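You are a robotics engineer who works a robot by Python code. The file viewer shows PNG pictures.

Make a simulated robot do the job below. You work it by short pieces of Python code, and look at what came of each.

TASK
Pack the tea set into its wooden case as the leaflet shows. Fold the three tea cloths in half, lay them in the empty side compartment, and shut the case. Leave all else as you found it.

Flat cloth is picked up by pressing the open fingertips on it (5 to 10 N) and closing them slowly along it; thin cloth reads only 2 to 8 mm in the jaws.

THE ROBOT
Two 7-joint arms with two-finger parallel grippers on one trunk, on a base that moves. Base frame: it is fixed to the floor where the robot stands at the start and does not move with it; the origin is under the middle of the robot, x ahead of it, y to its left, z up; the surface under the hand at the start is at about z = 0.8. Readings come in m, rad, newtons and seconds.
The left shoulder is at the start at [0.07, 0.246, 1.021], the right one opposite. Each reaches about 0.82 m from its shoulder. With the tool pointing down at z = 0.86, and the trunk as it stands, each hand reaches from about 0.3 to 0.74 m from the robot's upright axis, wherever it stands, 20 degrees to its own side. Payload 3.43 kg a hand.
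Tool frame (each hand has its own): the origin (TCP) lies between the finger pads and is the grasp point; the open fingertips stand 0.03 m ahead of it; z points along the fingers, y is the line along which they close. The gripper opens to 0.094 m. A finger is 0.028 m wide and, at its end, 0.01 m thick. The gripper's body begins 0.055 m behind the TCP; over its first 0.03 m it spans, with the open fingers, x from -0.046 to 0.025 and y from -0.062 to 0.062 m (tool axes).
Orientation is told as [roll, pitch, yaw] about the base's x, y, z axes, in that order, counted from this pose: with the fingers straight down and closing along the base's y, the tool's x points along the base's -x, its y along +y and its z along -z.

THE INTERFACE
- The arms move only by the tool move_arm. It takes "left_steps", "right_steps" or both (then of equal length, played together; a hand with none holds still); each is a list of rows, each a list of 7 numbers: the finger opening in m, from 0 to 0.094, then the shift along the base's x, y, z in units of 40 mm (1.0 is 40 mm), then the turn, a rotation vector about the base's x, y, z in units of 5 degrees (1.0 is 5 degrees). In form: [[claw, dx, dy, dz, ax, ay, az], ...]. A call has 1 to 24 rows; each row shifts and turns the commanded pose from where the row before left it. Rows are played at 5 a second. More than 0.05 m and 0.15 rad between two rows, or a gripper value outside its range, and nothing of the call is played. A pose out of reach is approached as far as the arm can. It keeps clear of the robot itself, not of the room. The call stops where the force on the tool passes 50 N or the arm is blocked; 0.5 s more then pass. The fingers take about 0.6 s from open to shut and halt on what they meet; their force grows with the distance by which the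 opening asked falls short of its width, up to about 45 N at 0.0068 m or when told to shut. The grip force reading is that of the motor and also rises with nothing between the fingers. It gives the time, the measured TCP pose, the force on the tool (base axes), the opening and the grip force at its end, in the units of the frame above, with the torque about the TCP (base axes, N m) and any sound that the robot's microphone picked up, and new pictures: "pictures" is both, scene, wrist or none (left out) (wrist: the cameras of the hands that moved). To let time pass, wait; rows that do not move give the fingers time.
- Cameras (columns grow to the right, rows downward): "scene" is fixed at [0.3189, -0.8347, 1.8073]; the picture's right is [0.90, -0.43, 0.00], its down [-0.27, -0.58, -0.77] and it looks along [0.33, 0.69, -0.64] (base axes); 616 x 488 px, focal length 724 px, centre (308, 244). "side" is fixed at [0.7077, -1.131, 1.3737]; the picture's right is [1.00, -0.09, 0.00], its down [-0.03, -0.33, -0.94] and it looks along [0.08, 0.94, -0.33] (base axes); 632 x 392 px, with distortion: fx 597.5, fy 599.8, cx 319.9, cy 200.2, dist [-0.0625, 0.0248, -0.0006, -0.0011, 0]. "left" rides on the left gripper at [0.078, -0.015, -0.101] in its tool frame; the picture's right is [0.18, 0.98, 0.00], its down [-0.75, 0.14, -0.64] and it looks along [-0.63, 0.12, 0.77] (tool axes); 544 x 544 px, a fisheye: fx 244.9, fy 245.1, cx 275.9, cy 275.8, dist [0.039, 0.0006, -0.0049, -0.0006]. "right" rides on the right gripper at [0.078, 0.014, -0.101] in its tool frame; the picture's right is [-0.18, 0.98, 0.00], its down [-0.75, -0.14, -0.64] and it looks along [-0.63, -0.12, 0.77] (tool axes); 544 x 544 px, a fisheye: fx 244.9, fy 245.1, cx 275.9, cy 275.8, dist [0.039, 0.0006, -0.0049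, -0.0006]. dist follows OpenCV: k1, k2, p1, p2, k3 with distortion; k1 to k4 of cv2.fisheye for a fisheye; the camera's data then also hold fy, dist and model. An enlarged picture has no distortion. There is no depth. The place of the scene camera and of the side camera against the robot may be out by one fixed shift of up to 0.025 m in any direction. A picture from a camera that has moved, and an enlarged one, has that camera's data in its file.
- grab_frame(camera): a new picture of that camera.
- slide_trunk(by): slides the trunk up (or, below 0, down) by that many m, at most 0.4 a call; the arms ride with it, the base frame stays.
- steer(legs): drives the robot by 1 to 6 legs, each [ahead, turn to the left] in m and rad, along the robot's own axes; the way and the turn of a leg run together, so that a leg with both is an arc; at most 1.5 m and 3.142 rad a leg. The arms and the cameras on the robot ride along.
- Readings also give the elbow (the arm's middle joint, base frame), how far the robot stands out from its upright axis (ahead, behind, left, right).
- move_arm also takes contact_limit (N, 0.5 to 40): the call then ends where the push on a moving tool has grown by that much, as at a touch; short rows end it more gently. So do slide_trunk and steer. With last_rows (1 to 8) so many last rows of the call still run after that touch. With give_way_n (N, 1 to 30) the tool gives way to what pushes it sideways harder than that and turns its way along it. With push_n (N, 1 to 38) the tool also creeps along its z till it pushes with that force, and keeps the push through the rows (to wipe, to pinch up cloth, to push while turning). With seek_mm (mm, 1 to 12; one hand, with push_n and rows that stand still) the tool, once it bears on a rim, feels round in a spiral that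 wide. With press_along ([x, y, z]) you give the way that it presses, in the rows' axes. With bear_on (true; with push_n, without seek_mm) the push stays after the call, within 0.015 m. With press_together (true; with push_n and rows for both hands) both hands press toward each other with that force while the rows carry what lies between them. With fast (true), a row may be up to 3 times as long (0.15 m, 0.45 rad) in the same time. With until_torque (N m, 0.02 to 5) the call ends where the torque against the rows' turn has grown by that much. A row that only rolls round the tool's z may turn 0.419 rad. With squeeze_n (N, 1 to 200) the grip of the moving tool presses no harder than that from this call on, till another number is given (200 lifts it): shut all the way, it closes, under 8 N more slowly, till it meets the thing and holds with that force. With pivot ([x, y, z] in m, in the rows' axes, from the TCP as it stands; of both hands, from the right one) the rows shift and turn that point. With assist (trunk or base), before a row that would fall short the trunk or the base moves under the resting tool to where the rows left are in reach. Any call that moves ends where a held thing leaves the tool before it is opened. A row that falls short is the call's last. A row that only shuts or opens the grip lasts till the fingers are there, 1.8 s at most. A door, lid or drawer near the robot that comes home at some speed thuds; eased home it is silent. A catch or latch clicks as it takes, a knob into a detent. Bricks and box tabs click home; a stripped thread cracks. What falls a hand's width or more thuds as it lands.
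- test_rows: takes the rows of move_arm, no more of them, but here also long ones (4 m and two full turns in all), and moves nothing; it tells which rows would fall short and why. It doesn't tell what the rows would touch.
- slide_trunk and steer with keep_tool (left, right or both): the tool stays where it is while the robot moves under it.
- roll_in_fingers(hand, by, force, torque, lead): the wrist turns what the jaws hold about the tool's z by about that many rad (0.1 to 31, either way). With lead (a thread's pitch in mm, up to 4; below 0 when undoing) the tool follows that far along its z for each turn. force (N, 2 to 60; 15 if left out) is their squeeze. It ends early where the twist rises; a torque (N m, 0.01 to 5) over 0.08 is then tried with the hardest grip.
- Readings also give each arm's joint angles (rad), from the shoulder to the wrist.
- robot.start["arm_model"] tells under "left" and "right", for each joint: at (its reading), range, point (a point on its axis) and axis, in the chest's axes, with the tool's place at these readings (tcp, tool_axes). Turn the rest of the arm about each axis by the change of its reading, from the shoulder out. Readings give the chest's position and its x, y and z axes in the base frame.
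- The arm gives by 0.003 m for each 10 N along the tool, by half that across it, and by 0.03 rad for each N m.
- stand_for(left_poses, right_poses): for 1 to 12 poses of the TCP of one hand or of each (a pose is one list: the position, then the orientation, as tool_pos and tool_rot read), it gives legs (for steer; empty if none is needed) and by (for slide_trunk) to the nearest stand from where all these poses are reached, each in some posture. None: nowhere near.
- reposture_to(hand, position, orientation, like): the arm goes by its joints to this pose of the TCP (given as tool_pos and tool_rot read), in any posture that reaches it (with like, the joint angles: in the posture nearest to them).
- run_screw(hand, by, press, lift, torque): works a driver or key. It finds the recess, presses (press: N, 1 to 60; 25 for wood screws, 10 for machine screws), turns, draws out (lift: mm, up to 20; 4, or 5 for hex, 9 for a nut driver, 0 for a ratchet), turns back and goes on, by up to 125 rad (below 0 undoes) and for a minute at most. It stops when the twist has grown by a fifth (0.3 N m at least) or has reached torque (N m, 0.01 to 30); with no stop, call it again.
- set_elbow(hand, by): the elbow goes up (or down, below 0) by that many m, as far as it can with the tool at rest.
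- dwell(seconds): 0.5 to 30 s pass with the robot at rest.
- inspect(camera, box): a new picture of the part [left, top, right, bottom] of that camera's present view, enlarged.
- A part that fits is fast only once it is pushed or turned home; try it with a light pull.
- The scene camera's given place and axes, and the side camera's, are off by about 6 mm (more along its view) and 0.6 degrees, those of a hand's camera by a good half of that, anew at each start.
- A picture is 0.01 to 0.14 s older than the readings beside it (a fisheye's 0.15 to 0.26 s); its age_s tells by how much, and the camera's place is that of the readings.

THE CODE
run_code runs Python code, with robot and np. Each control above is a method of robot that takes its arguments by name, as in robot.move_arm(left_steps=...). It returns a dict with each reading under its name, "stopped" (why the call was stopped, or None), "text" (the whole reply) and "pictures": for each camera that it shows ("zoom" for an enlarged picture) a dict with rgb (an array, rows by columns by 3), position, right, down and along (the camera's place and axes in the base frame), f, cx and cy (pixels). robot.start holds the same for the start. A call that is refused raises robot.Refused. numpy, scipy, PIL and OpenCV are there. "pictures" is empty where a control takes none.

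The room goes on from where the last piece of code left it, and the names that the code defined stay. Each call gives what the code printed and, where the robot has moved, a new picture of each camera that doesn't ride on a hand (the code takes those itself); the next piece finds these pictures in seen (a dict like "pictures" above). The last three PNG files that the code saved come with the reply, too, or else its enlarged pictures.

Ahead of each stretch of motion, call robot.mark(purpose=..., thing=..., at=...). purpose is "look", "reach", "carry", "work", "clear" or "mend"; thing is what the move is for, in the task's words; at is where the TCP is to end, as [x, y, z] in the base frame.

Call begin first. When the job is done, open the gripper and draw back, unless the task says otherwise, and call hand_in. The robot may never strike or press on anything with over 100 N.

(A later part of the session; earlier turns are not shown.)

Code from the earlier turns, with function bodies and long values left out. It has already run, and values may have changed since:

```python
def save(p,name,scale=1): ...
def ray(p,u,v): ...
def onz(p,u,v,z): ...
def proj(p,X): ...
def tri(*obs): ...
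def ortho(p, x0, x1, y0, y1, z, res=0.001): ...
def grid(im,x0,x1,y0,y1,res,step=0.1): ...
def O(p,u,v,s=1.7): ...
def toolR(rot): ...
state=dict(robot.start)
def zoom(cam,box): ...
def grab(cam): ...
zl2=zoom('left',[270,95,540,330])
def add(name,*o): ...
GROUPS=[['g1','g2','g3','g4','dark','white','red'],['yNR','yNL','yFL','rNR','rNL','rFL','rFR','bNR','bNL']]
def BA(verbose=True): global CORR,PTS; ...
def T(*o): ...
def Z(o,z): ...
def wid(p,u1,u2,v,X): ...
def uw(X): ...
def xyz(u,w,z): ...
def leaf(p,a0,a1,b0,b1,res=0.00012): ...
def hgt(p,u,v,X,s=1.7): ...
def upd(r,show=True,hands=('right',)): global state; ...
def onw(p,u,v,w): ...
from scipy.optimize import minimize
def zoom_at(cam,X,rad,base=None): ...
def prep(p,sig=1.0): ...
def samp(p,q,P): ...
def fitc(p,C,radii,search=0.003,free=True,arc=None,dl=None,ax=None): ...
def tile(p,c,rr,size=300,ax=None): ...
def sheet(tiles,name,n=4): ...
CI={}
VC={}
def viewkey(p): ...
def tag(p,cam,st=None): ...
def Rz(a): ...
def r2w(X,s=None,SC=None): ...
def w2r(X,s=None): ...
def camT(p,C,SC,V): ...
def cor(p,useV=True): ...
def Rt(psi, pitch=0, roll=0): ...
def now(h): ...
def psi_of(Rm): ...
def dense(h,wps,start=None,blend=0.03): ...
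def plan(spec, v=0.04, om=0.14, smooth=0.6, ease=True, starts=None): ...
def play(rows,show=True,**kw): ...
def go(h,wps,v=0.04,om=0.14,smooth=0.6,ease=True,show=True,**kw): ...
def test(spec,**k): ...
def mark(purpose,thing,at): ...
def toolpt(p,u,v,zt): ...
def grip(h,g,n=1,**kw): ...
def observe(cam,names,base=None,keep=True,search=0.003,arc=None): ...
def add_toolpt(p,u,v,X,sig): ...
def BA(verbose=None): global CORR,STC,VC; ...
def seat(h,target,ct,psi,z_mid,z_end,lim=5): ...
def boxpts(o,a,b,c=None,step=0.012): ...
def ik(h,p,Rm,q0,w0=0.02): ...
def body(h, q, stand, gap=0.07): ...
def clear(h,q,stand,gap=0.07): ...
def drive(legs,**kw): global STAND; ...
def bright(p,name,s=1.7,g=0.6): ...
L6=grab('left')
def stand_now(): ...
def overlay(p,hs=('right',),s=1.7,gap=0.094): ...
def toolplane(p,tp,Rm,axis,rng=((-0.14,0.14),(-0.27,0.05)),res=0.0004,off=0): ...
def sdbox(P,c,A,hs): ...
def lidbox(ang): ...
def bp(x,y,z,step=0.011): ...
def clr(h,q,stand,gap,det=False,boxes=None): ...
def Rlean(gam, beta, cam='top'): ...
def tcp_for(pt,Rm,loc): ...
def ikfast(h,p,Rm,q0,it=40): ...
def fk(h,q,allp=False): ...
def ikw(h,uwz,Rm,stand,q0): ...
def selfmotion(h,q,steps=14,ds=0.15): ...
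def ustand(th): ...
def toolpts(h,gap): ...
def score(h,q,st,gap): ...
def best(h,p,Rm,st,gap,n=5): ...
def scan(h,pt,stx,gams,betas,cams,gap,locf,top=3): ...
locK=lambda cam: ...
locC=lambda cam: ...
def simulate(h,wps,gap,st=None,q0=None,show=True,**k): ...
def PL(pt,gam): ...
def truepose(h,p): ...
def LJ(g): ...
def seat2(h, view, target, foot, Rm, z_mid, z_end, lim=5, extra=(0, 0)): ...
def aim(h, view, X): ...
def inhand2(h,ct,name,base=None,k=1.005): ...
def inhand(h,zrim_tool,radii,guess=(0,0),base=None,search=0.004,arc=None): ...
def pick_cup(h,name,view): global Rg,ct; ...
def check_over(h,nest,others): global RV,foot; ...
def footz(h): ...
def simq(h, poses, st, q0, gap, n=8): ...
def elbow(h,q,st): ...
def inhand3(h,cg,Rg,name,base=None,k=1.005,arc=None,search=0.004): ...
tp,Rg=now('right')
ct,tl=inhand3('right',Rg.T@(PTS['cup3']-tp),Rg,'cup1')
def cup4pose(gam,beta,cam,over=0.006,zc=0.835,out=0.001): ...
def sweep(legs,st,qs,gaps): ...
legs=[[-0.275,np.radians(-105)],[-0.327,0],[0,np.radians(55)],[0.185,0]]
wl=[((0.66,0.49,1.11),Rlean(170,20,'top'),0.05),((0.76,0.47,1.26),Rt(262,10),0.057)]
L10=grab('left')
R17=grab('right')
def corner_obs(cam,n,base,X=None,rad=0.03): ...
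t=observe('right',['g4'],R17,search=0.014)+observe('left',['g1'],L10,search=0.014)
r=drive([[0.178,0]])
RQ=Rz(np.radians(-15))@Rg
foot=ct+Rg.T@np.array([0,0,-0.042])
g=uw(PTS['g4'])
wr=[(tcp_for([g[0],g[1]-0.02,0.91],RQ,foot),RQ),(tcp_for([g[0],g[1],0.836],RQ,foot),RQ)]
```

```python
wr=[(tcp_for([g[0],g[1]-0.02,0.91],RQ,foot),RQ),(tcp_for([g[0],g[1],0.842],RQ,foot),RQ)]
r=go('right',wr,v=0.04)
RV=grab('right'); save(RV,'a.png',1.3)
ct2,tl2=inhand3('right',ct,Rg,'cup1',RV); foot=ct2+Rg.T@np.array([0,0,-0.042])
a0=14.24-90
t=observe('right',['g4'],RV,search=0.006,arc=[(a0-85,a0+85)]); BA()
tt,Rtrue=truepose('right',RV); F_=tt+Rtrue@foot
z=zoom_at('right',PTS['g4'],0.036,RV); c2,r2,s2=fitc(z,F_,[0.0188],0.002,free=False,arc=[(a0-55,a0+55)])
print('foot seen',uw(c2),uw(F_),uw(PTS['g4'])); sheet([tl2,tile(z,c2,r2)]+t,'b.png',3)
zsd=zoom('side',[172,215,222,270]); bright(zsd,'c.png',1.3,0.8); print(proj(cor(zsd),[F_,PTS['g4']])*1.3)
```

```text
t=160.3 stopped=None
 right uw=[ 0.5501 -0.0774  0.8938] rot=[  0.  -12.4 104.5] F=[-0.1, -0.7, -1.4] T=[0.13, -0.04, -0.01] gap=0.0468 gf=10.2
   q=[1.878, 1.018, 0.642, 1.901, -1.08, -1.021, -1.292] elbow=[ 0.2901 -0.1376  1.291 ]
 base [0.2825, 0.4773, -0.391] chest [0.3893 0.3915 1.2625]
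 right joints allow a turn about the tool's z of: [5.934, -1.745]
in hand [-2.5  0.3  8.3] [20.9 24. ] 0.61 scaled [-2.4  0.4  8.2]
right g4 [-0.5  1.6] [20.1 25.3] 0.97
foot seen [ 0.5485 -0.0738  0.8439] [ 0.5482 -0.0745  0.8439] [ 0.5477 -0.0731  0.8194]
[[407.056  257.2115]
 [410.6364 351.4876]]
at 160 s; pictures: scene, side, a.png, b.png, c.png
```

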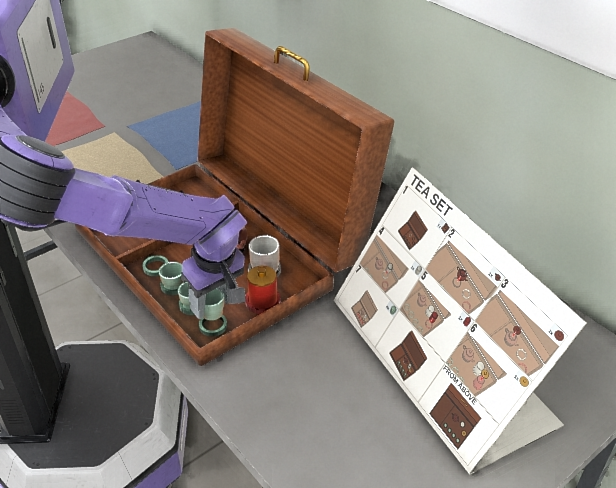

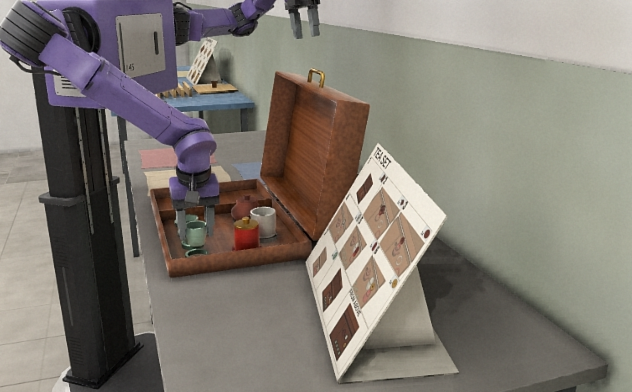

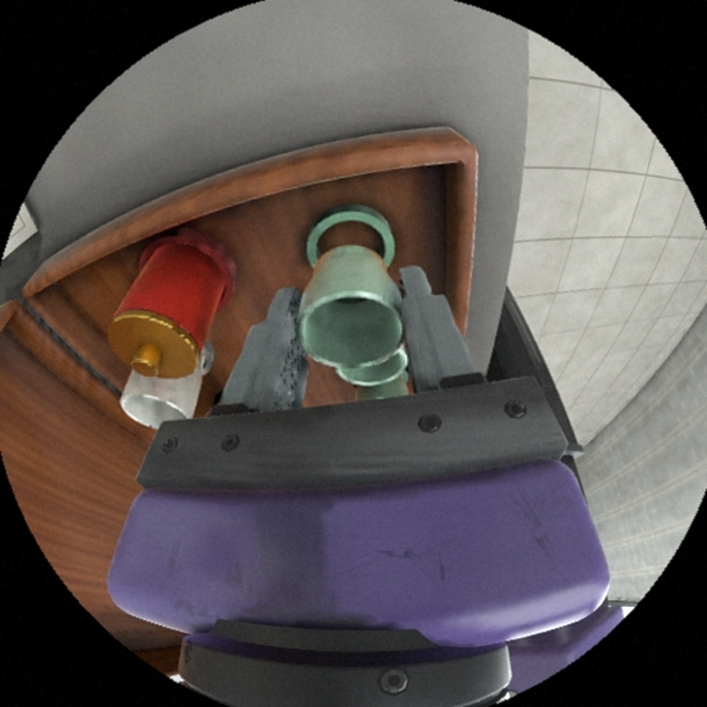

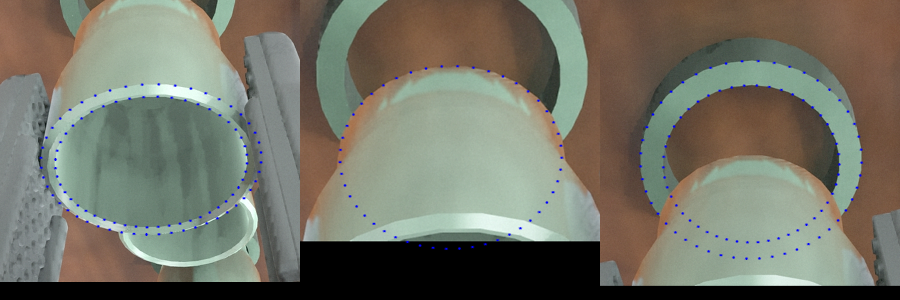

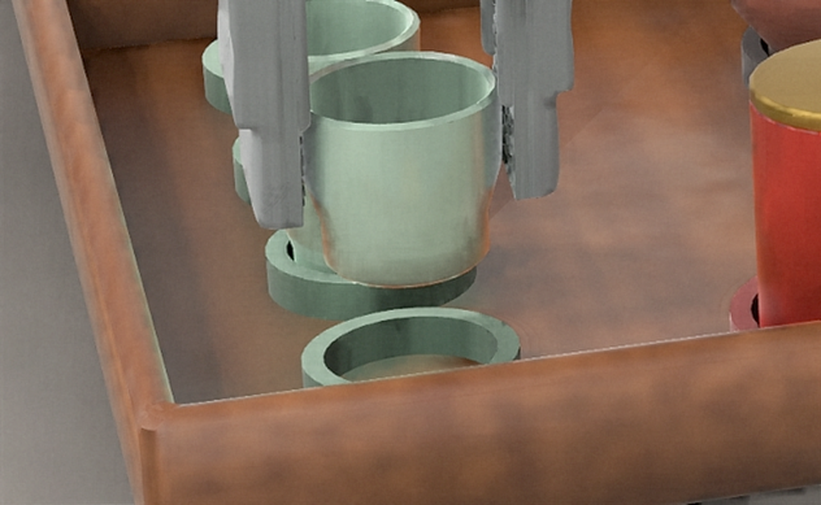

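```python
r=seat2('right',RV,uw(PTS['g4']),foot,RQ,0.826,0.8075,extra=(-0.0001,-0.0004))
if footz('right')<0.8115:
    p=uw(now('right')[0]); mark('clear','tea cup',(0.52,-0.08,1.08))
    grip('right',0.062,show=False)
    r=go('right',[((p[0],p[1]-0.004,0.92),None,0.062),((0.52,-0.08,1.08),60,0.062)],v=0.04)
st=stand_now(); print(st); c4=uw(PTS['cup4'])
ql=np.array(state['left_joint angles'])
for zc in(1.2625,1.22,1.18):
    stx=(st[0],st[1],st[2],zc)
    for gam,beta in((28,48),(32,48),(32,52),(36,50)):
        p,Rm=cup4pose(gam,beta,'bottom'); c,q=best('left',p,Rm,stx,0.056,3)
        if q is not None:
            sm=[(round(min(v for k,v in clr('left',x,stx,0.056,True).items() if k.startswith('arm')) if any(k.startswith('arm') for k in clr('left',x,stx,0.056,True)) else 0.04,3),round(elbow('left',x,stx)[2],2)) for x in sorted(selfmotion('left',q,6,0.3),key=lambda x:x[2])]
            print(zc,gam,beta,clr('left',q,stx,0.056,True),sm[::2])
```

```text
foot now [ 0.5482 -0.0745  0.8439] target [ 0.5477 -0.0731  0.8194] bias [ 0. -0.  0.]
t=163.1 stopped=stopped in row 10 (right hand): the force on the tool changed by as much as was asked; the commanded pose now lies on the row's line, as far along as the tool got
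 right uw=[ 0.5499 -0.0763  0.86  ] rot=[  0.4 -12.  104.3] F=[0.0, -0.4, -1.0] T=[0.07, -0.03, 0.0] gap=0.0468 gf=10.3
   q=[1.787, 0.955, 0.639, 1.84, -1.121, -0.925, -1.314] elbow=[ 0.3095 -0.1384  1.278 ]
 base [0.2825, 0.4773, -0.391] chest [0.3896 0.3911 1.2624]
 right joints allow a turn about the tool's z of: [5.934, -1.745] | stopped in row 10 (right hand): the force on the tool changed by as much as was asked; the commanded pose now lies on the row's line, as far along as the tool got
foot after [ 0.5477 -0.0738  0.8104]
t=165.7 stopped=None
 right uw=[ 0.5219 -0.0781  1.0799] rot=[-0.2  0.2 74.2] F=[-0.5, 0.1, -0.9] T=[-0.02, -0.05, -0.02] gap=0.0620 gf=0.0
   q=[2.662, 1.236, 0.433, 2.269, -0.92, -1.585, -0.393] elbow=[ 0.1956 -0.1074  1.345 ]
 base [0.2825, 0.4773, -0.391] chest [0.3894 0.3913 1.2624]
 right joints allow a turn about the tool's z of: [5.061, -2.618]
(np.float64(0.38791670487273283), np.float64(0.389822278285825), np.float64(-36.71986416619314), np.float64(1.2624))
1.2625 28 48 {'fin-lid': 0.004, 'arm-lid': 0.007, 'body-lid': 0.028, 'arm-wall': 0.03} [(-0.015, np.float64(1.19)), (-0.005, np.float64(1.18)), (0.005, np.float64(1.16)), (0.007, np.float64(1.13)), (0.004, np.float64(1.1)), (-0.004, np.float64(1.08))]
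1.2625 32 48 {'fin-lid': 0.002, 'arm-lid': 0.015, 'body-lid': 0.025, 'body-table': 0.034} [(-0.006, np.float64(1.2)), (0.007, np.float64(1.18)), (0.013, np.float64(1.15)), (0.015, np.float64(1.12)), (0.012, np.float64(1.09)), (0.004, np.float64(1.07))]
1.2625 32 52 {'fin-lid': 0.002, 'arm-lid': 0.015, 'body-table': 0.022, 'arm-wall': 0.028} [(-0.003, np.float64(1.18)), (0.009, np.float64(1.16)), (0.015, np.float64(1.14)), (0.015, np.float64(1.11)), (0.01, np.float64(1.09)), (0.002, np.float64(1.07))]
1.2625 36 50 {'fin-lid': 0.0, 'arm-lid': 0.023, 'body-lid': 0.024, 'body-table': 0.028} [(0.007, np.float64(1.2)), (0.018, np.float64(1.17)), (0.023, np.float64(1.14)), (0.022, np.float64(1.11)), (0.016, np.float64(1.08))]
1.22 28 48 {'fin-lid': 0.004, 'arm-lid': 0.021, 'body-lid': 0.028, 'arm-wall': 0.03} [(-0.005, np.float64(1.19)), (0.007, np.float64(1.18)), (0.018, np.float64(1.14)), (0.021, np.float64(1.11)), (0.019, np.float64(1.08)), (0.011, np.float64(1.04))]
1.22 32 48 {'fin-lid': 0.002, 'arm-lid': 0.023, 'body-lid': 0.025, 'body-table': 0.034} [(0.003, np.float64(1.2)), (0.018, np.float64(1.17)), (0.026, np.float64(1.14)), (0.027, np.float64(1.1)), (0.022, np.float64(1.06))]
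1.22 32 52 {'fin-lid': 0.002, 'body-table': 0.022, 'arm-wall': 0.028, 'arm-lid': 0.028} [(0.008, np.float64(1.18)), (0.021, np.float64(1.16)), (0.028, np.float64(1.13)), (0.028, np.float64(1.1)), (0.027, np.float64(1.06)), (0.018, np.float64(1.03))]
1.22 36 50 {'fin-lid': 0.0, 'body-lid': 0.024, 'body-table': 0.028, 'arm-lid': 0.033} [(0.016, np.float64(1.19)), (0.029, np.float64(1.16)), (0.033, np.float64(1.12)), (0.033, np.float64(1.09)), (0.027, np.float64(1.05)), (0.017, np.float64(1.02))]
1.18 28 48 {'arm-lid': -0.048, 'fin-lid': 0.004, 'body-lid': 0.028, 'arm-wall': 0.03} [(-0.073, np.float64(1.17)), (-0.06, np.float64(1.2)), (-0.048, np.float64(1.21))]
1.18 32 48 {'fin-lid': 0.002, 'arm-lid': 0.023, 'body-lid': 0.025, 'body-table': 0.034} [(0.033, np.float64(1.12)), (0.034, np.float64(1.08)), (0.031, np.float64(1.04)), (0.023, np.float64(1.01))]
1.18 32 52 {'arm-lid': -0.033, 'fin-lid': 0.002, 'body-table': 0.022, 'arm-wall': 0.028} [(-0.074, np.float64(1.15)), (-0.07, np.float64(1.18)), (-0.05, np.float64(1.2))]
1.18 36 50 {'arm-lid': -0.022, 'fin-lid': 0.001, 'body-lid': 0.024, 'body-table': 0.028} [(-0.069, np.float64(1.17)), (-0.059, np.float64(1.21)), (-0.038, np.float64(1.22))]
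at 166 s; pictures: scene, side
```

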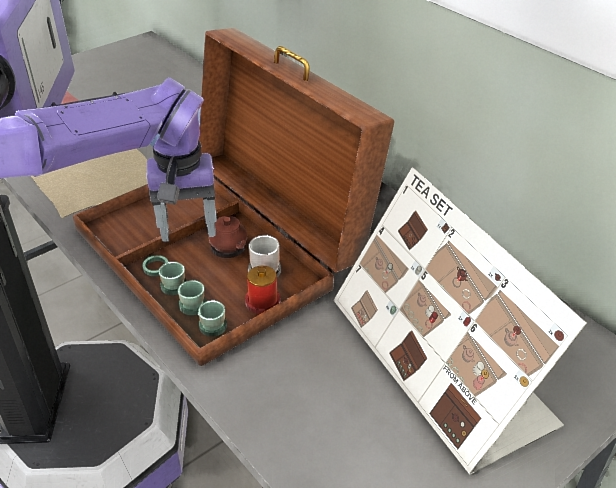

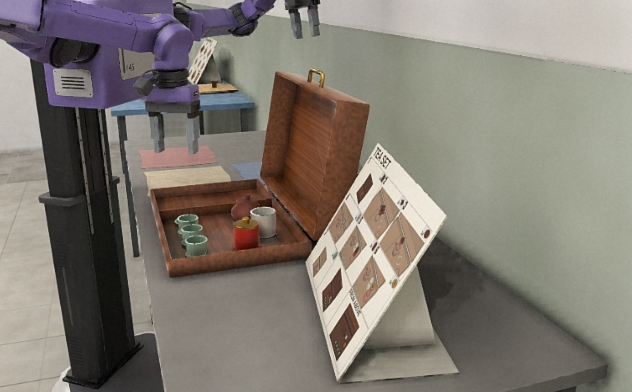

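```python
def CP(c,gam,beta): Rm=Rlean(gam,beta,'bottom'); return (tcp_for(c,Rm,[-0.014,0,0.03]),Rm)
G4,B4=32,50
pf,RF=cup4pose(G4,B4,'bottom',over=0.007,zc=0.835,out=0.0015)
way=[CP((0.925,0.47,1.0),75,25),CP((0.915,0.38,0.90),60,44),CP((0.908,0.28,0.875),44,50),(pf+[0.007,0.004,0.036],RF),(pf,RF)]
tp,Rm=now('left')
for zc in(1.20,1.17,1.14):
    stx=(st[0],st[1],st[2],zc); p0=uw(tp)+[0,0,zc-st[3]]
    for x in sorted(selfmotion('left',ql,3,0.3),key=lambda x:x[2])[::2]+[ql]:
        q,e,w_=simq('left',[(p0,Rm)]+way,stx,x,0.057,6)
        print(zc,'now' if x is ql else '   ',elbow('left',x,stx).round(2),round(e,4),q.round(2),elbow('left',q,stx).round(2),w_)
```

```text
1.2     [0.82 0.73 1.23] 0.0001 [1.37 0.64 1.14 1.07 2.27 1.41 0.75] [0.87 0.52 1.14] {'fin-lid': 0.001, 'body-lid': 0.023, 'arm-wall': 0.025, 'body-table': 0.028}
1.2     [0.82 0.72 1.22] 0.0001 [1.17 0.68 1.52 1.07 1.92 1.51 0.83] [0.87 0.54 1.1 ] {'fin-lid': 0.001, 'body-lid': 0.023, 'arm-wall': 0.025, 'body-table': 0.028}
1.2     [0.83 0.71 1.19] 0.0001 [1.03 0.68 1.77 1.07 1.7  1.6  0.86] [0.86 0.55 1.08] {'fin-lid': 0.001, 'body-lid': 0.023, 'arm-wall': 0.025, 'body-table': 0.028}
1.2 now [0.83 0.71 1.21] 0.0001 [1.06 0.68 1.73 1.07 1.73 1.59 0.86] [0.86 0.54 1.08] {'fin-lid': 0.001, 'body-lid': 0.023, 'arm-wall': 0.025, 'body-table': 0.028}
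1.17     [0.82 0.73 1.2 ] 0.0001 [1.43 0.7  1.16 1.15 2.23 1.42 0.81] [0.88 0.54 1.12] {'fin-lid': 0.001, 'body-lid': 0.023, 'arm-wall': 0.025, 'body-table': 0.028}
1.17     [0.82 0.72 1.19] 0.0001 [1.2  0.73 1.55 1.15 1.89 1.53 0.89] [0.87 0.55 1.09] {'fin-lid': 0.001, 'body-lid': 0.023, 'arm-wall': 0.025, 'body-table': 0.028}
1.17     [0.83 0.71 1.16] 0.0001 [1.06 0.72 1.8  1.15 1.68 1.63 0.92] [0.86 0.56 1.06] {'fin-lid': 0.001, 'body-lid': 0.023, 'arm-wall': 0.025, 'body-table': 0.028}
1.17 now [0.83 0.71 1.18] 0.0001 [1.08 0.73 1.76 1.15 1.72 1.61 0.91] [0.86 0.56 1.06] {'fin-lid': 0.001, 'body-lid': 0.023, 'arm-wall': 0.025, 'body-table': 0.028}
1.14     [0.82 0.73 1.17] 0.0001 [1.48 0.74 1.19 1.22 2.2  1.44 0.87] [0.88 0.55 1.11] {'fin-lid': 0.001, 'body-lid': 0.023, 'arm-wall': 0.025, 'body-table': 0.028}
1.14     [0.82 0.72 1.16] 0.0001 [1.24 0.77 1.58 1.22 1.87 1.56 0.95] [0.87 0.56 1.07] {'fin-lid': 0.001, 'body-lid': 0.023, 'arm-wall': 0.025, 'body-table': 0.028}
1.14     [0.83 0.71 1.13] 0.0001 [1.09 0.76 1.83 1.22 1.66 1.66 0.97] [0.86 0.56 1.04] {'fin-lid': 0.001, 'body-lid': 0.023, 'arm-wall': 0.025, 'body-table': 0.028}
1.14 now [0.83 0.71 1.15] 0.0001 [1.11 0.76 1.79 1.22 1.7  1.64 0.97] [0.87 0.56 1.04] {'fin-lid': 0.001, 'body-lid': 0.023, 'arm-wall': 0.025, 'body-table': 0.028}
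at 166 s; pictures: none, as the robot has not moved
```

```python
mark('reach','tea cup',pf)
r=upd(robot.slide_trunk(by=-0.09),hands=('left',))
o=simulate('left',way[:2],0.057)
r=go('left',way[:2],v=0.035)
L11=grab('left'); bright(L11,'a.png',1.5,0.7)
t=observe('left',['cup4'],L11,search=0.008); sheet(t,'b.png',1)
print((proj(cor(L11),PTS['lidBB'])[0]*1.5).round(1))
```

```text
t=167.5 stopped=None
 left uw=[0.9561 0.4246 1.1702] rot=[  10.     1.2 -135.4] F=[0.1, 0.0, 0.3] T=[0.0, 0.02, 0.0] gap=0.0564 gf=0.1
   q=[1.419, 1.337, 2.297, 1.946, 0.674, 2.552, 0.764] elbow=[0.8303 0.7147 1.178 ]
 base [0.2825, 0.4773, -0.391] chest [0.3891 0.3915 1.1719]
sim: max err 0.0001 q end [0.96 1.56 1.83 1.85 1.95 1.23 1.29] {'fin-lid': (0.039, 11), 'body-lid': (0.066, 11), 'arm-wall': (0.075, 11), 'body-wall': (0.09, 0), 'arm-lid': (0.117, 3)}
t=171.2 stopped=None
 left uw=[0.9326 0.4079 0.9142] rot=[   0.   -44.1 -105.7] F=[-0.9, 2.8, -0.3] T=[-0.29, -0.1, 0.13] gap=0.0564 gf=0.1
   q=[1.229, 1.564, 1.569, 1.85, 1.957, 1.227, 1.293] elbow=[0.7895 0.7612 1.162 ]
 base [0.2825, 0.4773, -0.391] chest [0.3893 0.3913 1.1727]
 left joints allow a turn about the tool's z of: [4.189, -1.571]
left cup4 [-3.2  4.3] [20.8 24. ] 0.19
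[360.3 269.5]
at 171 s; pictures: scene, side, a.png, b.png
```

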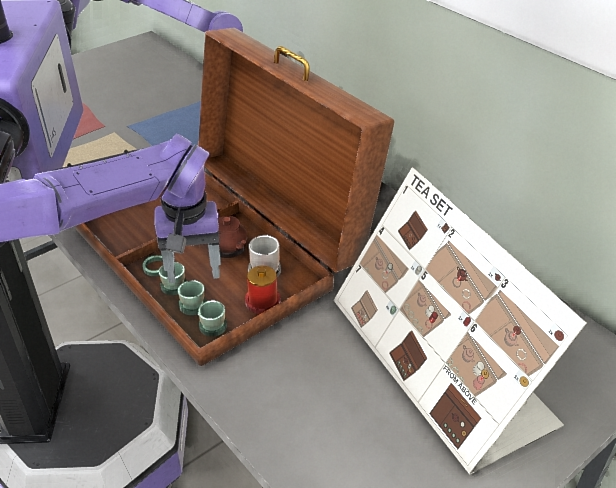

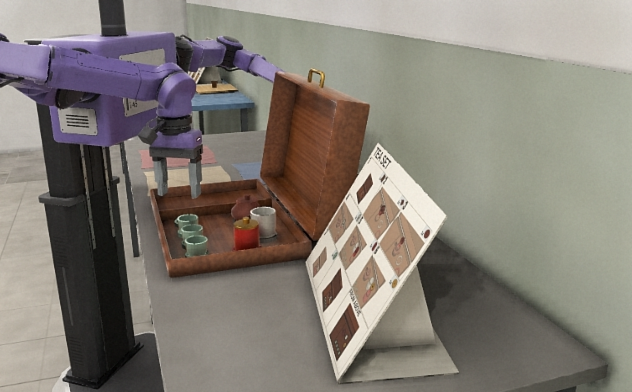

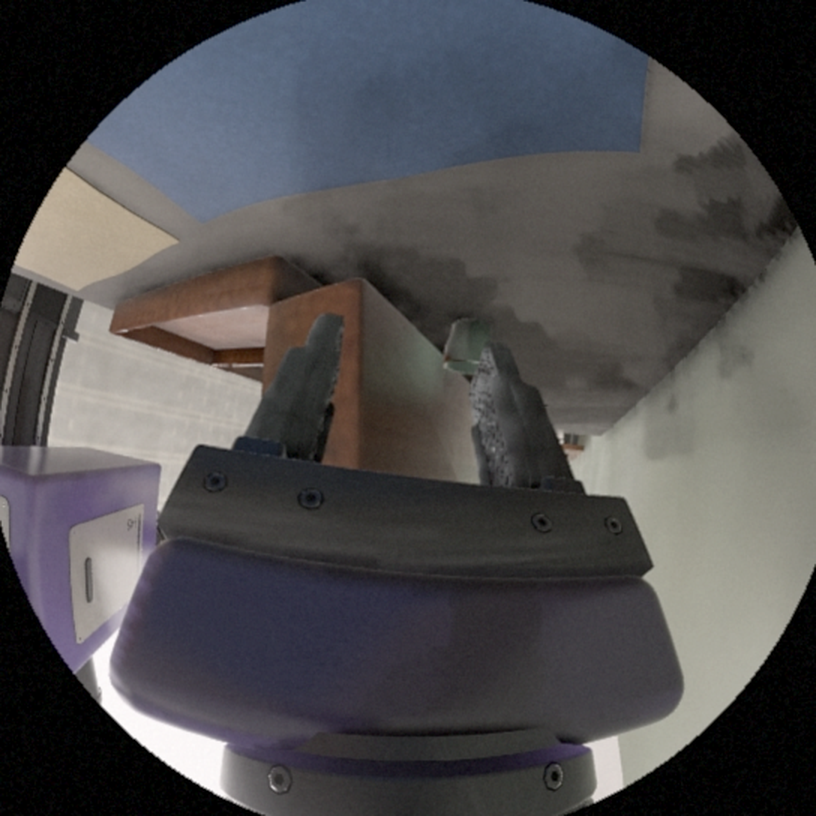

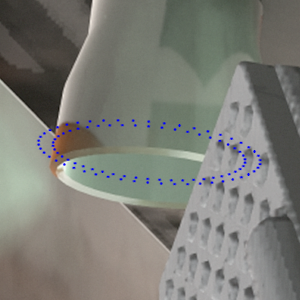

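```python
CI['cup4']=CI['cup4'][:-1]
L12=grab('left'); print(L11['position'],L12['position'],L11['age_s'],L12['age_s'],np.abs(L11['rgb'].astype(int)-L12['rgb']).mean())
za_=zoom('left',[100,125,345,260]); bright(za_,'a.png',1.9,0.7)
for n in('bFR','bNR','yFR','yFL','yNR','lidBB','cup4'): print(n,uw(PTS[n]),(proj(cor(L12),PTS[n])[0]*1.5).round(1),(proj(L12,PTS[n])[0]*1.5).round(1),(proj(cor(za_),PTS[n])[0]*1.9).round(1))
tp,Rm=L12['tp'],L12['tR']; print(Rm.T@(L12['position']-tp),Rm.T@L12['along'],Rm.T@L12['right'])
print(fk('left',state['left_joint angles'])[0]@np.array(state['chest axes'])+state['chest position'],state['left_tool_pos'],state['chest axes'])
```

```text
[0.8237 0.7497 0.9317] [0.8237 0.7497 0.9317] 0.194 0.194 2.10656583405421
bFR [1.0174 0.4087 0.7982] [641.9 135.7] [639.6 140.7] [1469.3   31.8]
bNR [0.7675 0.4134 0.7982] [202.3 215.4] [205.6 216.9] [221.1 354.2]
yFR [0.7257 0.4062 0.7982] [178.1 235.1] [181.3 236.1] [151.3 401.4]
yFL [0.7317 0.6561 0.7982] [-77.6  93.1] [-76.6  95.1] [18757.6 12594.3]
yNR [0.4761 0.4133 0.7982] [ 75.9 287.5] [ 78.6 287.1] [-252.2  490.8]
lidBB [0.8651 0.3555 0.827 ] [360.3 269.5] [362.2 270.8] [656.8 551. ]
cup4 [0.8944 0.1993 0.8398] [469.3 363.5] [469.7 362.6] [896.8 766.7]
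[ 0.078  -0.0145 -0.1001] [-0.6314  0.119   0.7663] [ 0.1851  0.9828 -0.0002]
[0.8036 0.6247 0.915 ] [0.8036, 0.6248, 0.9142] [[0.924, -0.3824, -0.0001], [0.3824, 0.924, 0.0], [0.0001, 0.0, 1.0]]
at 171 s; pictures: a.png
```

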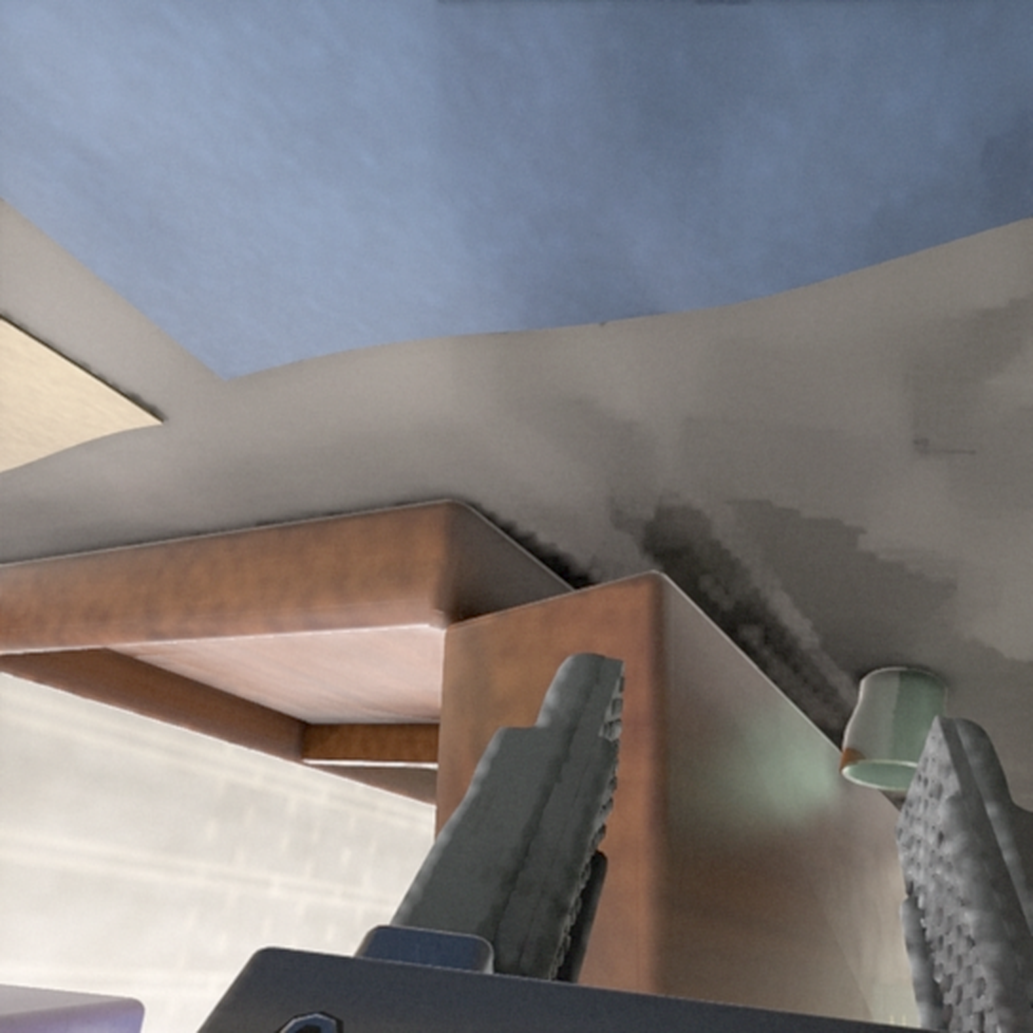

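```python
add('bNR',O(za_,224,379,1.9)); add('yFR',O(za_,164,421,1.9)); add('lidBB',O(za_,656,572,1.9)); add('bFR',O(L12,640,152,1.5))
BA(['lidBB','cup4']); print(VC[viewkey(za_)]*1000)
t=observe('left',['cup4'],L12,search=0.004,keep=False); sheet(t,'b.png',1)
for n in('bFR','bNR','yFR','lidBB','cup4'): print(n,uw(PTS[n]),(proj(cor(L12),PTS[n])[0]*1.5).round(1),(proj(cor(za_),PTS[n])[0]*1.9).round(1))
print(stand_now(),uw(now('left')[0]))
o=simulate('left',way[2:],0.057,v=0.02)
```

```text
scene [ -1.1   6.1 -23. ] [-0.82  0.15  0.23]
side [ -0.8   2.1 -17.9] [-0.21 -0.29  0.03]
left [-1.2  1.4  0.7] [-0.04  0.37 -0.04]
right [-2.7  2.5 -0.8] [ 0.08 -0.12 -0.06]
stands {1: array([-1.6, -1.8,  1.2]), 2: array([-0.5, -1.1,  1.4]), 3: array([-1.7, -1.2,  1. ]), 4: array([-2.6, -2.2,  5. ]), 5: array([-1.4, -0.3, -2.2]), 6: array([-1.7, -1.1,  2.4]), 7: array([-2., -1.,  1.]), 8: array([-1.8, -1.2,  2. ])}
right [ 1.   0.  -0.3  0.  -0.3 -0. ]
right [-0.1 -0.2 -0.2 -0.1  0.1  0. ]
right [-0.2 -0.  -0.3 -0.   0.1  0. ]
lidBB [0.8651 0.3565 0.8299] []
cup4 [0.8939 0.1991 0.84  ] [('le', 0.1), ('le', 0.1)]
[ 0.1826  0.478  -0.891   0.663  -0.5849 -0.0452]
left cup4 [-1.6 -4.1] [20.8 23.5] 0.19
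bFR [1.0165 0.4066 0.8001] [639.9 148.4] [1444.9   92. ]
bNR [0.7661 0.4131 0.8001] [202.5 221.4] [225.6 373.4]
yFR [0.7259 0.4054 0.8   ] [180.  240.2] [161.3 418.4]
lidBB [0.8651 0.3565 0.8299] [360.4 276.2] [657.6 567.6]
cup4 [0.8939 0.1991 0.84  ] [469.  365.4] [896.  770.9]
(np.float64(0.3872562140943993), np.float64(0.390510158962278), np.float64(-36.606422657172274), np.float64(1.1727)) [0.9305 0.4083 0.9142]
sim: max err 0.0001 q end [1.22 0.72 1.52 1.14 1.92 1.53 0.88] {'fin-lid': (0.001, 12), 'body-lid': (0.023, 4), 'arm-wall': (0.027, 9), 'body-table': (0.028, 12), 'arm-lid': (0.041, 10)}
at 171 s; pictures: b.png
```

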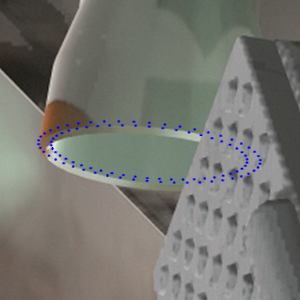

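```python
r=go('left',[CP((0.91,0.28,0.88),44,50),(pf+[0.009,0.004,0.040],RF)],v=0.022,om=0.08)
print(clr('left',np.array(state['left_joint angles']),stand_now(),0.057,True))
L13=grab('left'); bright(L13,'a.png',1.4,0.7)
zb_=zoom_at('left',PTS['cup4']-[0,0,0.005],0.05,L13); bright(zb_,'b.png',1.7,0.7)
t=observe('left',['cup4'],L13,search=0.008,keep=False); sheet(t,'c.png',1)
```

```text
t=173.9 stopped=None
 left uw=[0.9273 0.2149 0.8839] rot=[  -0.2  -50.1 -133.8] F=[-1.3, 4.3, 0.4] T=[-0.35, -0.18, 0.4] gap=0.0564 gf=0.0
   q=[1.278, 0.766, 1.543, 1.189, 1.89, 1.595, 0.913] elbow=[0.8756 0.5598 1.106 ]
 base [0.2825, 0.4773, -0.391] chest [0.3892 0.3913 1.1725]
 left joints allow a turn about the tool's z of: [3.84, -2.094]
{'fin-lid': 0.003, 'arm-wall': 0.023, 'body-lid': 0.029, 'arm-lid': 0.042}
left cup4 [-5.2 -7.4] [20.8 24.2] 0.26
at 174 s; pictures: scene, side, a.png, b.png, c.png
```

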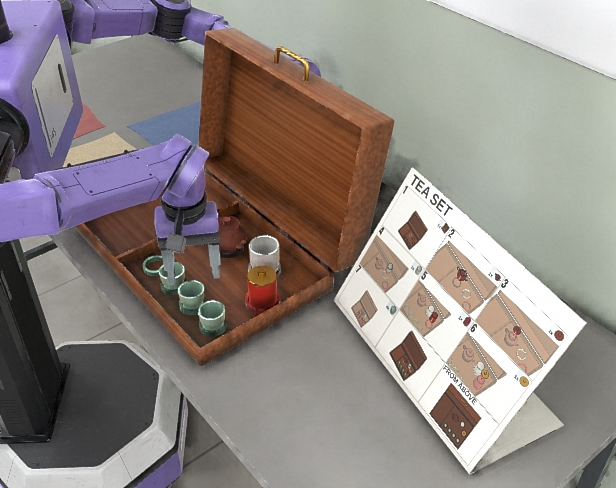

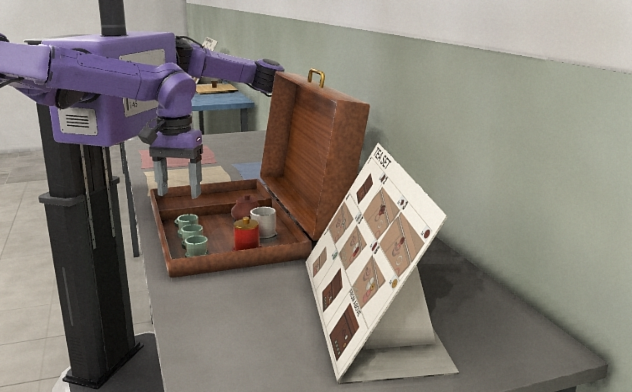

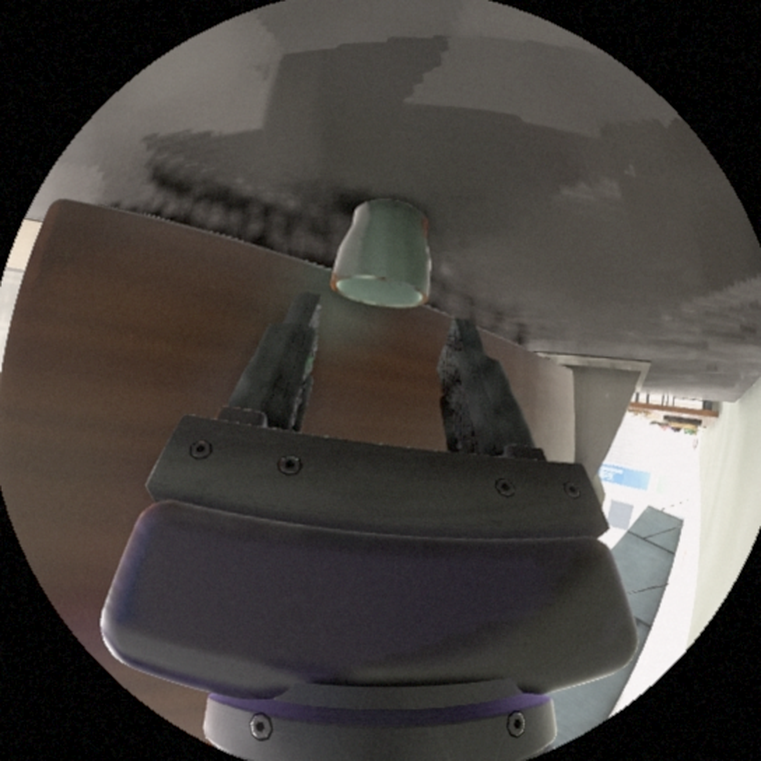

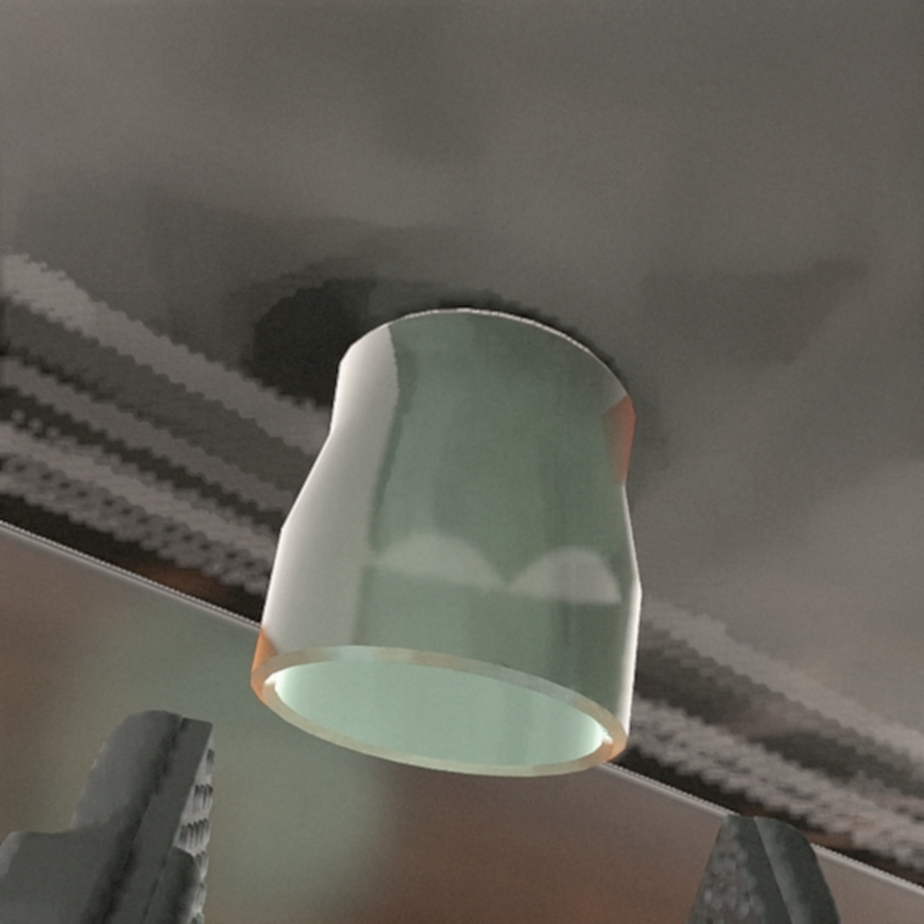

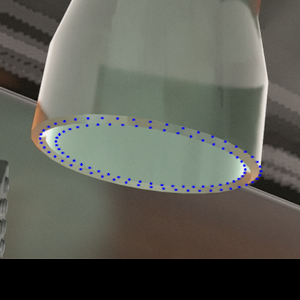

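```python
def fit3(p,s,groups,X0,useV=False,A=np.eye(3)):
    q=cor(p,useV); a=np.linspace(0,2*np.pi,720); E=np.stack([np.cos(a),np.sin(a),0*a],1)@A.T
    def f(X):
        r=[]
        for dz,rad,pts in groups:
            uv=proj(q,X+dz*A[:,2]+rad*E); P=(np.array(pts)+.5)/s-.5
            r+=list(np.linalg.norm(P[:,None]-uv[None],axis=2).min(1))
        return np.array(r)
    o=minimize(lambda x:np.sum(f(X0+x)**2),np.zeros(3),method='Nelder-Mead',options=dict(initial_simplex=np.vstack([np.zeros(3),0.003*np.eye(3)]),xatol=1e-5,fatol=1e-4))
    return X0+o.x,f(X0+o.x).round(1)
rim=[(252,683),(627,745),(330,744),(430,767),(520,775),(590,766),(300,649),(370,645),(470,660),(560,690)]
ft=[(345,358),(400,318),(470,308),(550,328),(625,392)]
X,e=fit3(zb_,1.7,[(-0.0005,0.0238,rim),(-0.042,0.0188,ft)],PTS['cup4']); print(uw(X),e,uw(PTS['cup4']))
X2,e=fit3(zb_,1.7,[(-0.0005,0.0238,rim)],PTS['cup4']); print(uw(X2),e)
print(toolpt(*O(zb_,213,722),0.03),toolpt(*O(zb_,731,814),0.03))
# lid's lower edge
for uv in((5,523),(260,627),(600,765),(915,886)): print(uw(Z(O(zb_,*uv),0.828+X[2]-0.8398)))
```

```text
[0.8916 0.1979 0.8424] [0.2 2.  2.5 1.3 1.3 0.1 2.8 3.  1.3 0.9 1.6 1.7 0.9 0.1 1.4] [0.8939 0.1991 0.84  ]
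[0.8939 0.1995 0.8432] [1.4 0.2 2.2 1.  0.8 0.8 1.8 2.1 0.4 2. ]
[ 0.0147 -0.0284  0.03  ] [0.0144 0.0293 0.03  ]
[0.87   0.248  0.8306]
[0.8686 0.213  0.8306]
[0.8662 0.1457 0.8306]
[0.8665 0.0498 0.8306]
at 174 s; pictures: none, as the robot has not moved
```

```python
c4=np.array([0.893,0.1987,0.8428])
pf,RF=cup4pose(G4,B4,'bottom',over=0.006,zc=0.838,out=0.0015); print(pf,uw(now('left')[0]))
r=go('left',[(pf,RF)],v=0.005,ease=False,contact_limit=5)
print(uw(now('left')[0]))
zb2=zoom_at('left',xyz(*c4)-[0,0,0.005],0.05); bright(zb2,'b.png',1.5,0.7)
```

```text
[0.9158 0.2112 0.8466] [0.9256 0.2153 0.8839]
t=176.0 stopped=None
 left uw=[0.9173 0.2107 0.8463] rot=[   0.2  -49.6 -134.1] F=[-1.2, 4.3, 0.9] T=[-0.32, -0.21, 0.4] gap=0.0564 gf=0.0
   q=[1.216, 0.73, 1.532, 1.155, 1.901, 1.524, 0.897] elbow=[0.8715 0.5516 1.09  ]
 base [0.2825, 0.4773, -0.391] chest [0.3894 0.3911 1.1725]
 left joints allow a turn about the tool's z of: [3.84, -2.094]
[0.9156 0.211  0.8463]
at 176 s; pictures: scene, side, b.png
```

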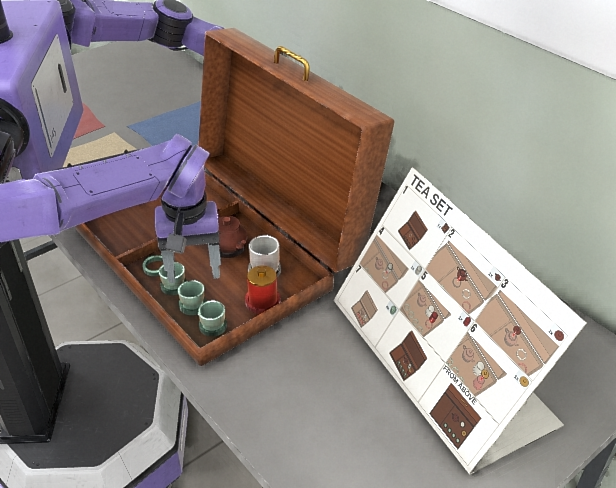

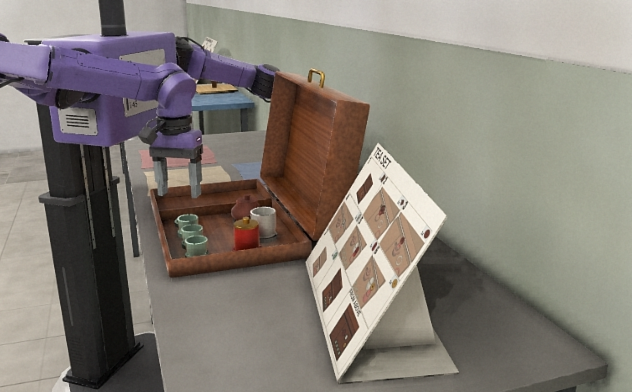

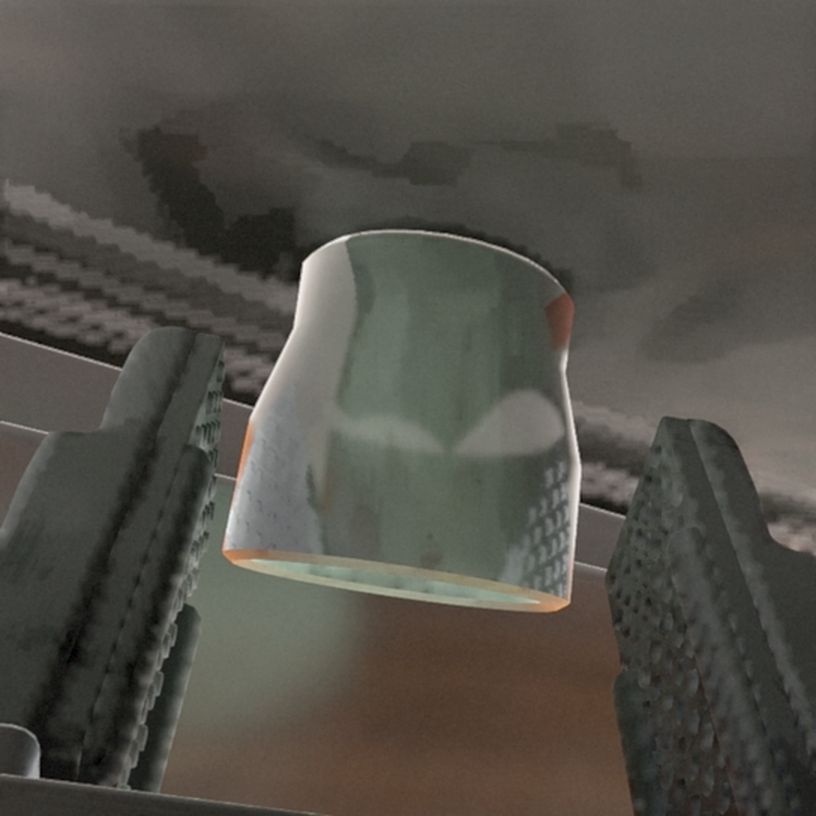

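```python
rim2=[(223,556),(570,603),(300,551),(400,564),(500,584),(300,581),(400,601),(500,611)]
ft2=[(304,262),(345,237),(410,229),(490,244),(572,293)]
X,e=fit3(zb2,1.5,[(-0.0005,0.0238,rim2),(-0.042,0.0188,ft2)],xyz(*c4)); print(uw(X),e)
tp,Rm=now('left'); hz=np.array([np.cos(np.radians(G4)),np.sin(np.radians(G4)),0])
up=uw(tp+Rm@np.array([-0.014,0,0.03])); print('upper corner',up,'beyond axis by',(uw(X)-up)@hz,'below rim by',X[2]-up[2])
r=grip('left',0.0,squeeze_n=12)
zb3=zoom_at('left',xyz(*c4)-[0,0,0.005],0.05); bright(zb3,'b.png',1.5,0.7)
```

```text
[0.8932 0.1988 0.8425] [0.4 0.9 4.  3.4 1.2 2.4 4.9 3.7 0.2 1.9 1.3 0.4 1. ]
upper corner [0.8886 0.1941 0.8375] beyond axis by 0.006415271004347028 below rim by 0.004928341513384282
t=177.2 stopped=None
 left uw=[0.917  0.2109 0.8462] rot=[   0.1  -49.6 -134.1] F=[-1.3, 4.1, 0.6] T=[-0.35, -0.2, 0.39] gap=0.0453 gf=9.6
   q=[1.216, 0.73, 1.532, 1.157, 1.901, 1.524, 0.899] elbow=[0.8715 0.5516 1.09  ]
 base [0.2825, 0.4773, -0.391] chest [0.3892 0.3912 1.1725]
 left_mean force: [-1.16, 4.25, 1.0] | right_mean force: [-0.45, -0.02, -0.48] | left joints allow a turn about the tool's z of: [3.84, -2.094]
at 177 s; pictures: scene, side, b.png
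```

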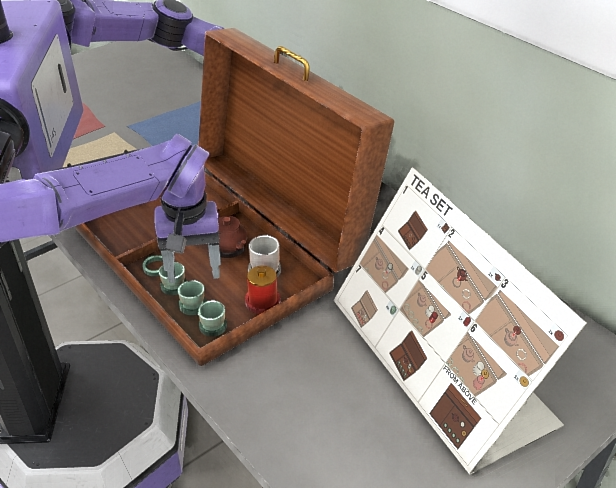

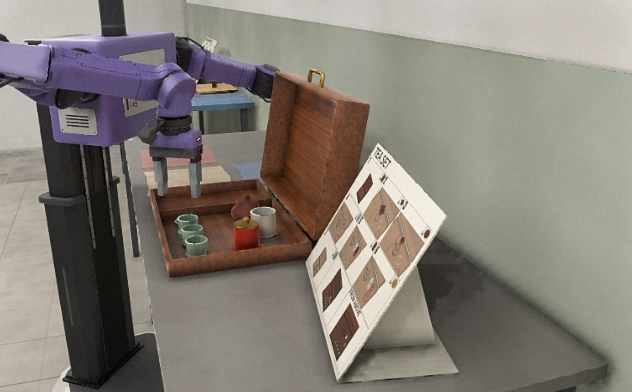

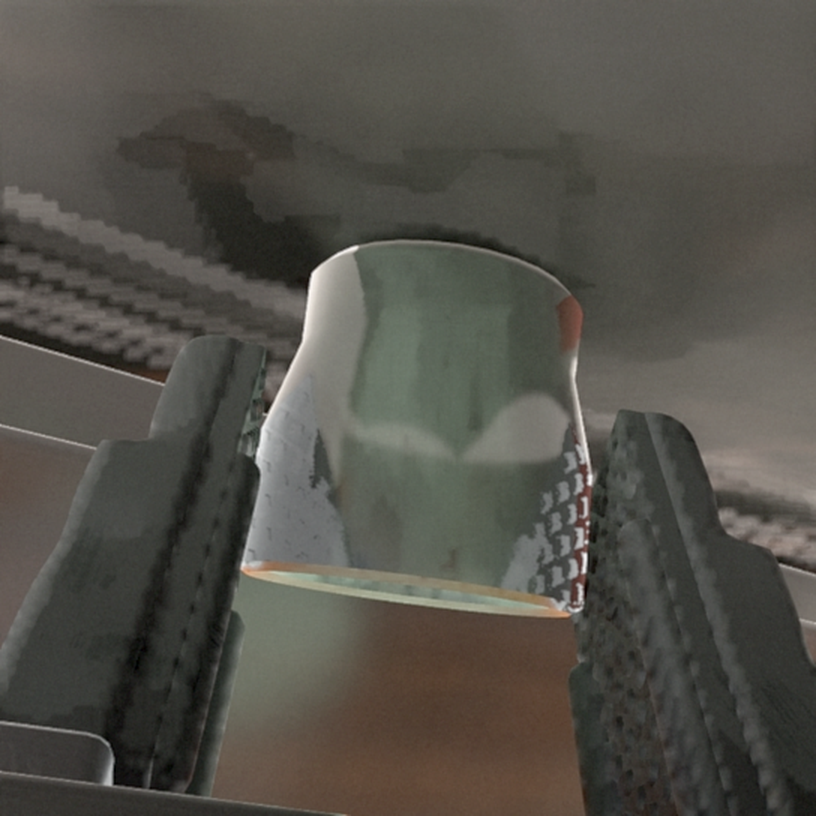

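```python
tp,Rg=now('left'); ctL=Rg.T@(xyz(0.8935,0.1975,0.8425)-tp); print(ctL)
def PC(c,gam): Rm=Rz(np.radians(gam-G4))@Rg; return (tcp_for(c,Rm,ctL),Rm)
g=uw(PTS['g1']); mark('carry','tea cup',PC((g[0],g[1],0.852),90)[0])
wl=[PC((0.904,0.206,0.865),34),PC((0.915,0.29,0.885),48),PC((0.915,0.39,0.905),64),PC((0.90,0.46,0.92),78)]
o=simulate('left',wl,0.047,v=0.022,om=0.08,smooth=0.4)
r=go('left',wl,v=0.022,om=0.08,smooth=0.4)
zb4=zoom_at('left',now('left')[0]+now('left')[1]@ctL-[0,0,0.005],0.05); bright(zb4,'b.png',1.2,0.7)
print(stand_now())
```

```text
[-0.0139  0.0002  0.022 ]
sim: max err 0.0001 q end [1.12 1.93 1.53 2.05 2.26 0.99 1.24] {'fin-lid': (0.005, 0), 'body-lid': (0.022, 6), 'arm-wall': (0.028, 1), 'arm-lid': (0.04, 0), 'body-table': (0.06, 2)}
t=180.8 stopped=None
 left uw=[0.9078 0.485  0.9239] rot=[  0.6 -49.7 -88.2] F=[-0.1, 2.6, -0.6] T=[-0.21, -0.04, -0.02] gap=0.0450 gf=10.0
   q=[1.126, 1.936, 1.527, 2.056, 2.262, 0.983, 1.246] elbow=[0.7058 0.8134 1.204 ]
 base [0.2825, 0.4773, -0.391] chest [0.3895 0.3912 1.1723]
 left joints allow a turn about the tool's z of: [4.363, -2.094]
(np.float64(0.38745016801405646), np.float64(0.3904613544845161), np.float64(-36.606422657172274), np.float64(1.1723))
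at 181 s; pictures: scene, side, b.png
```

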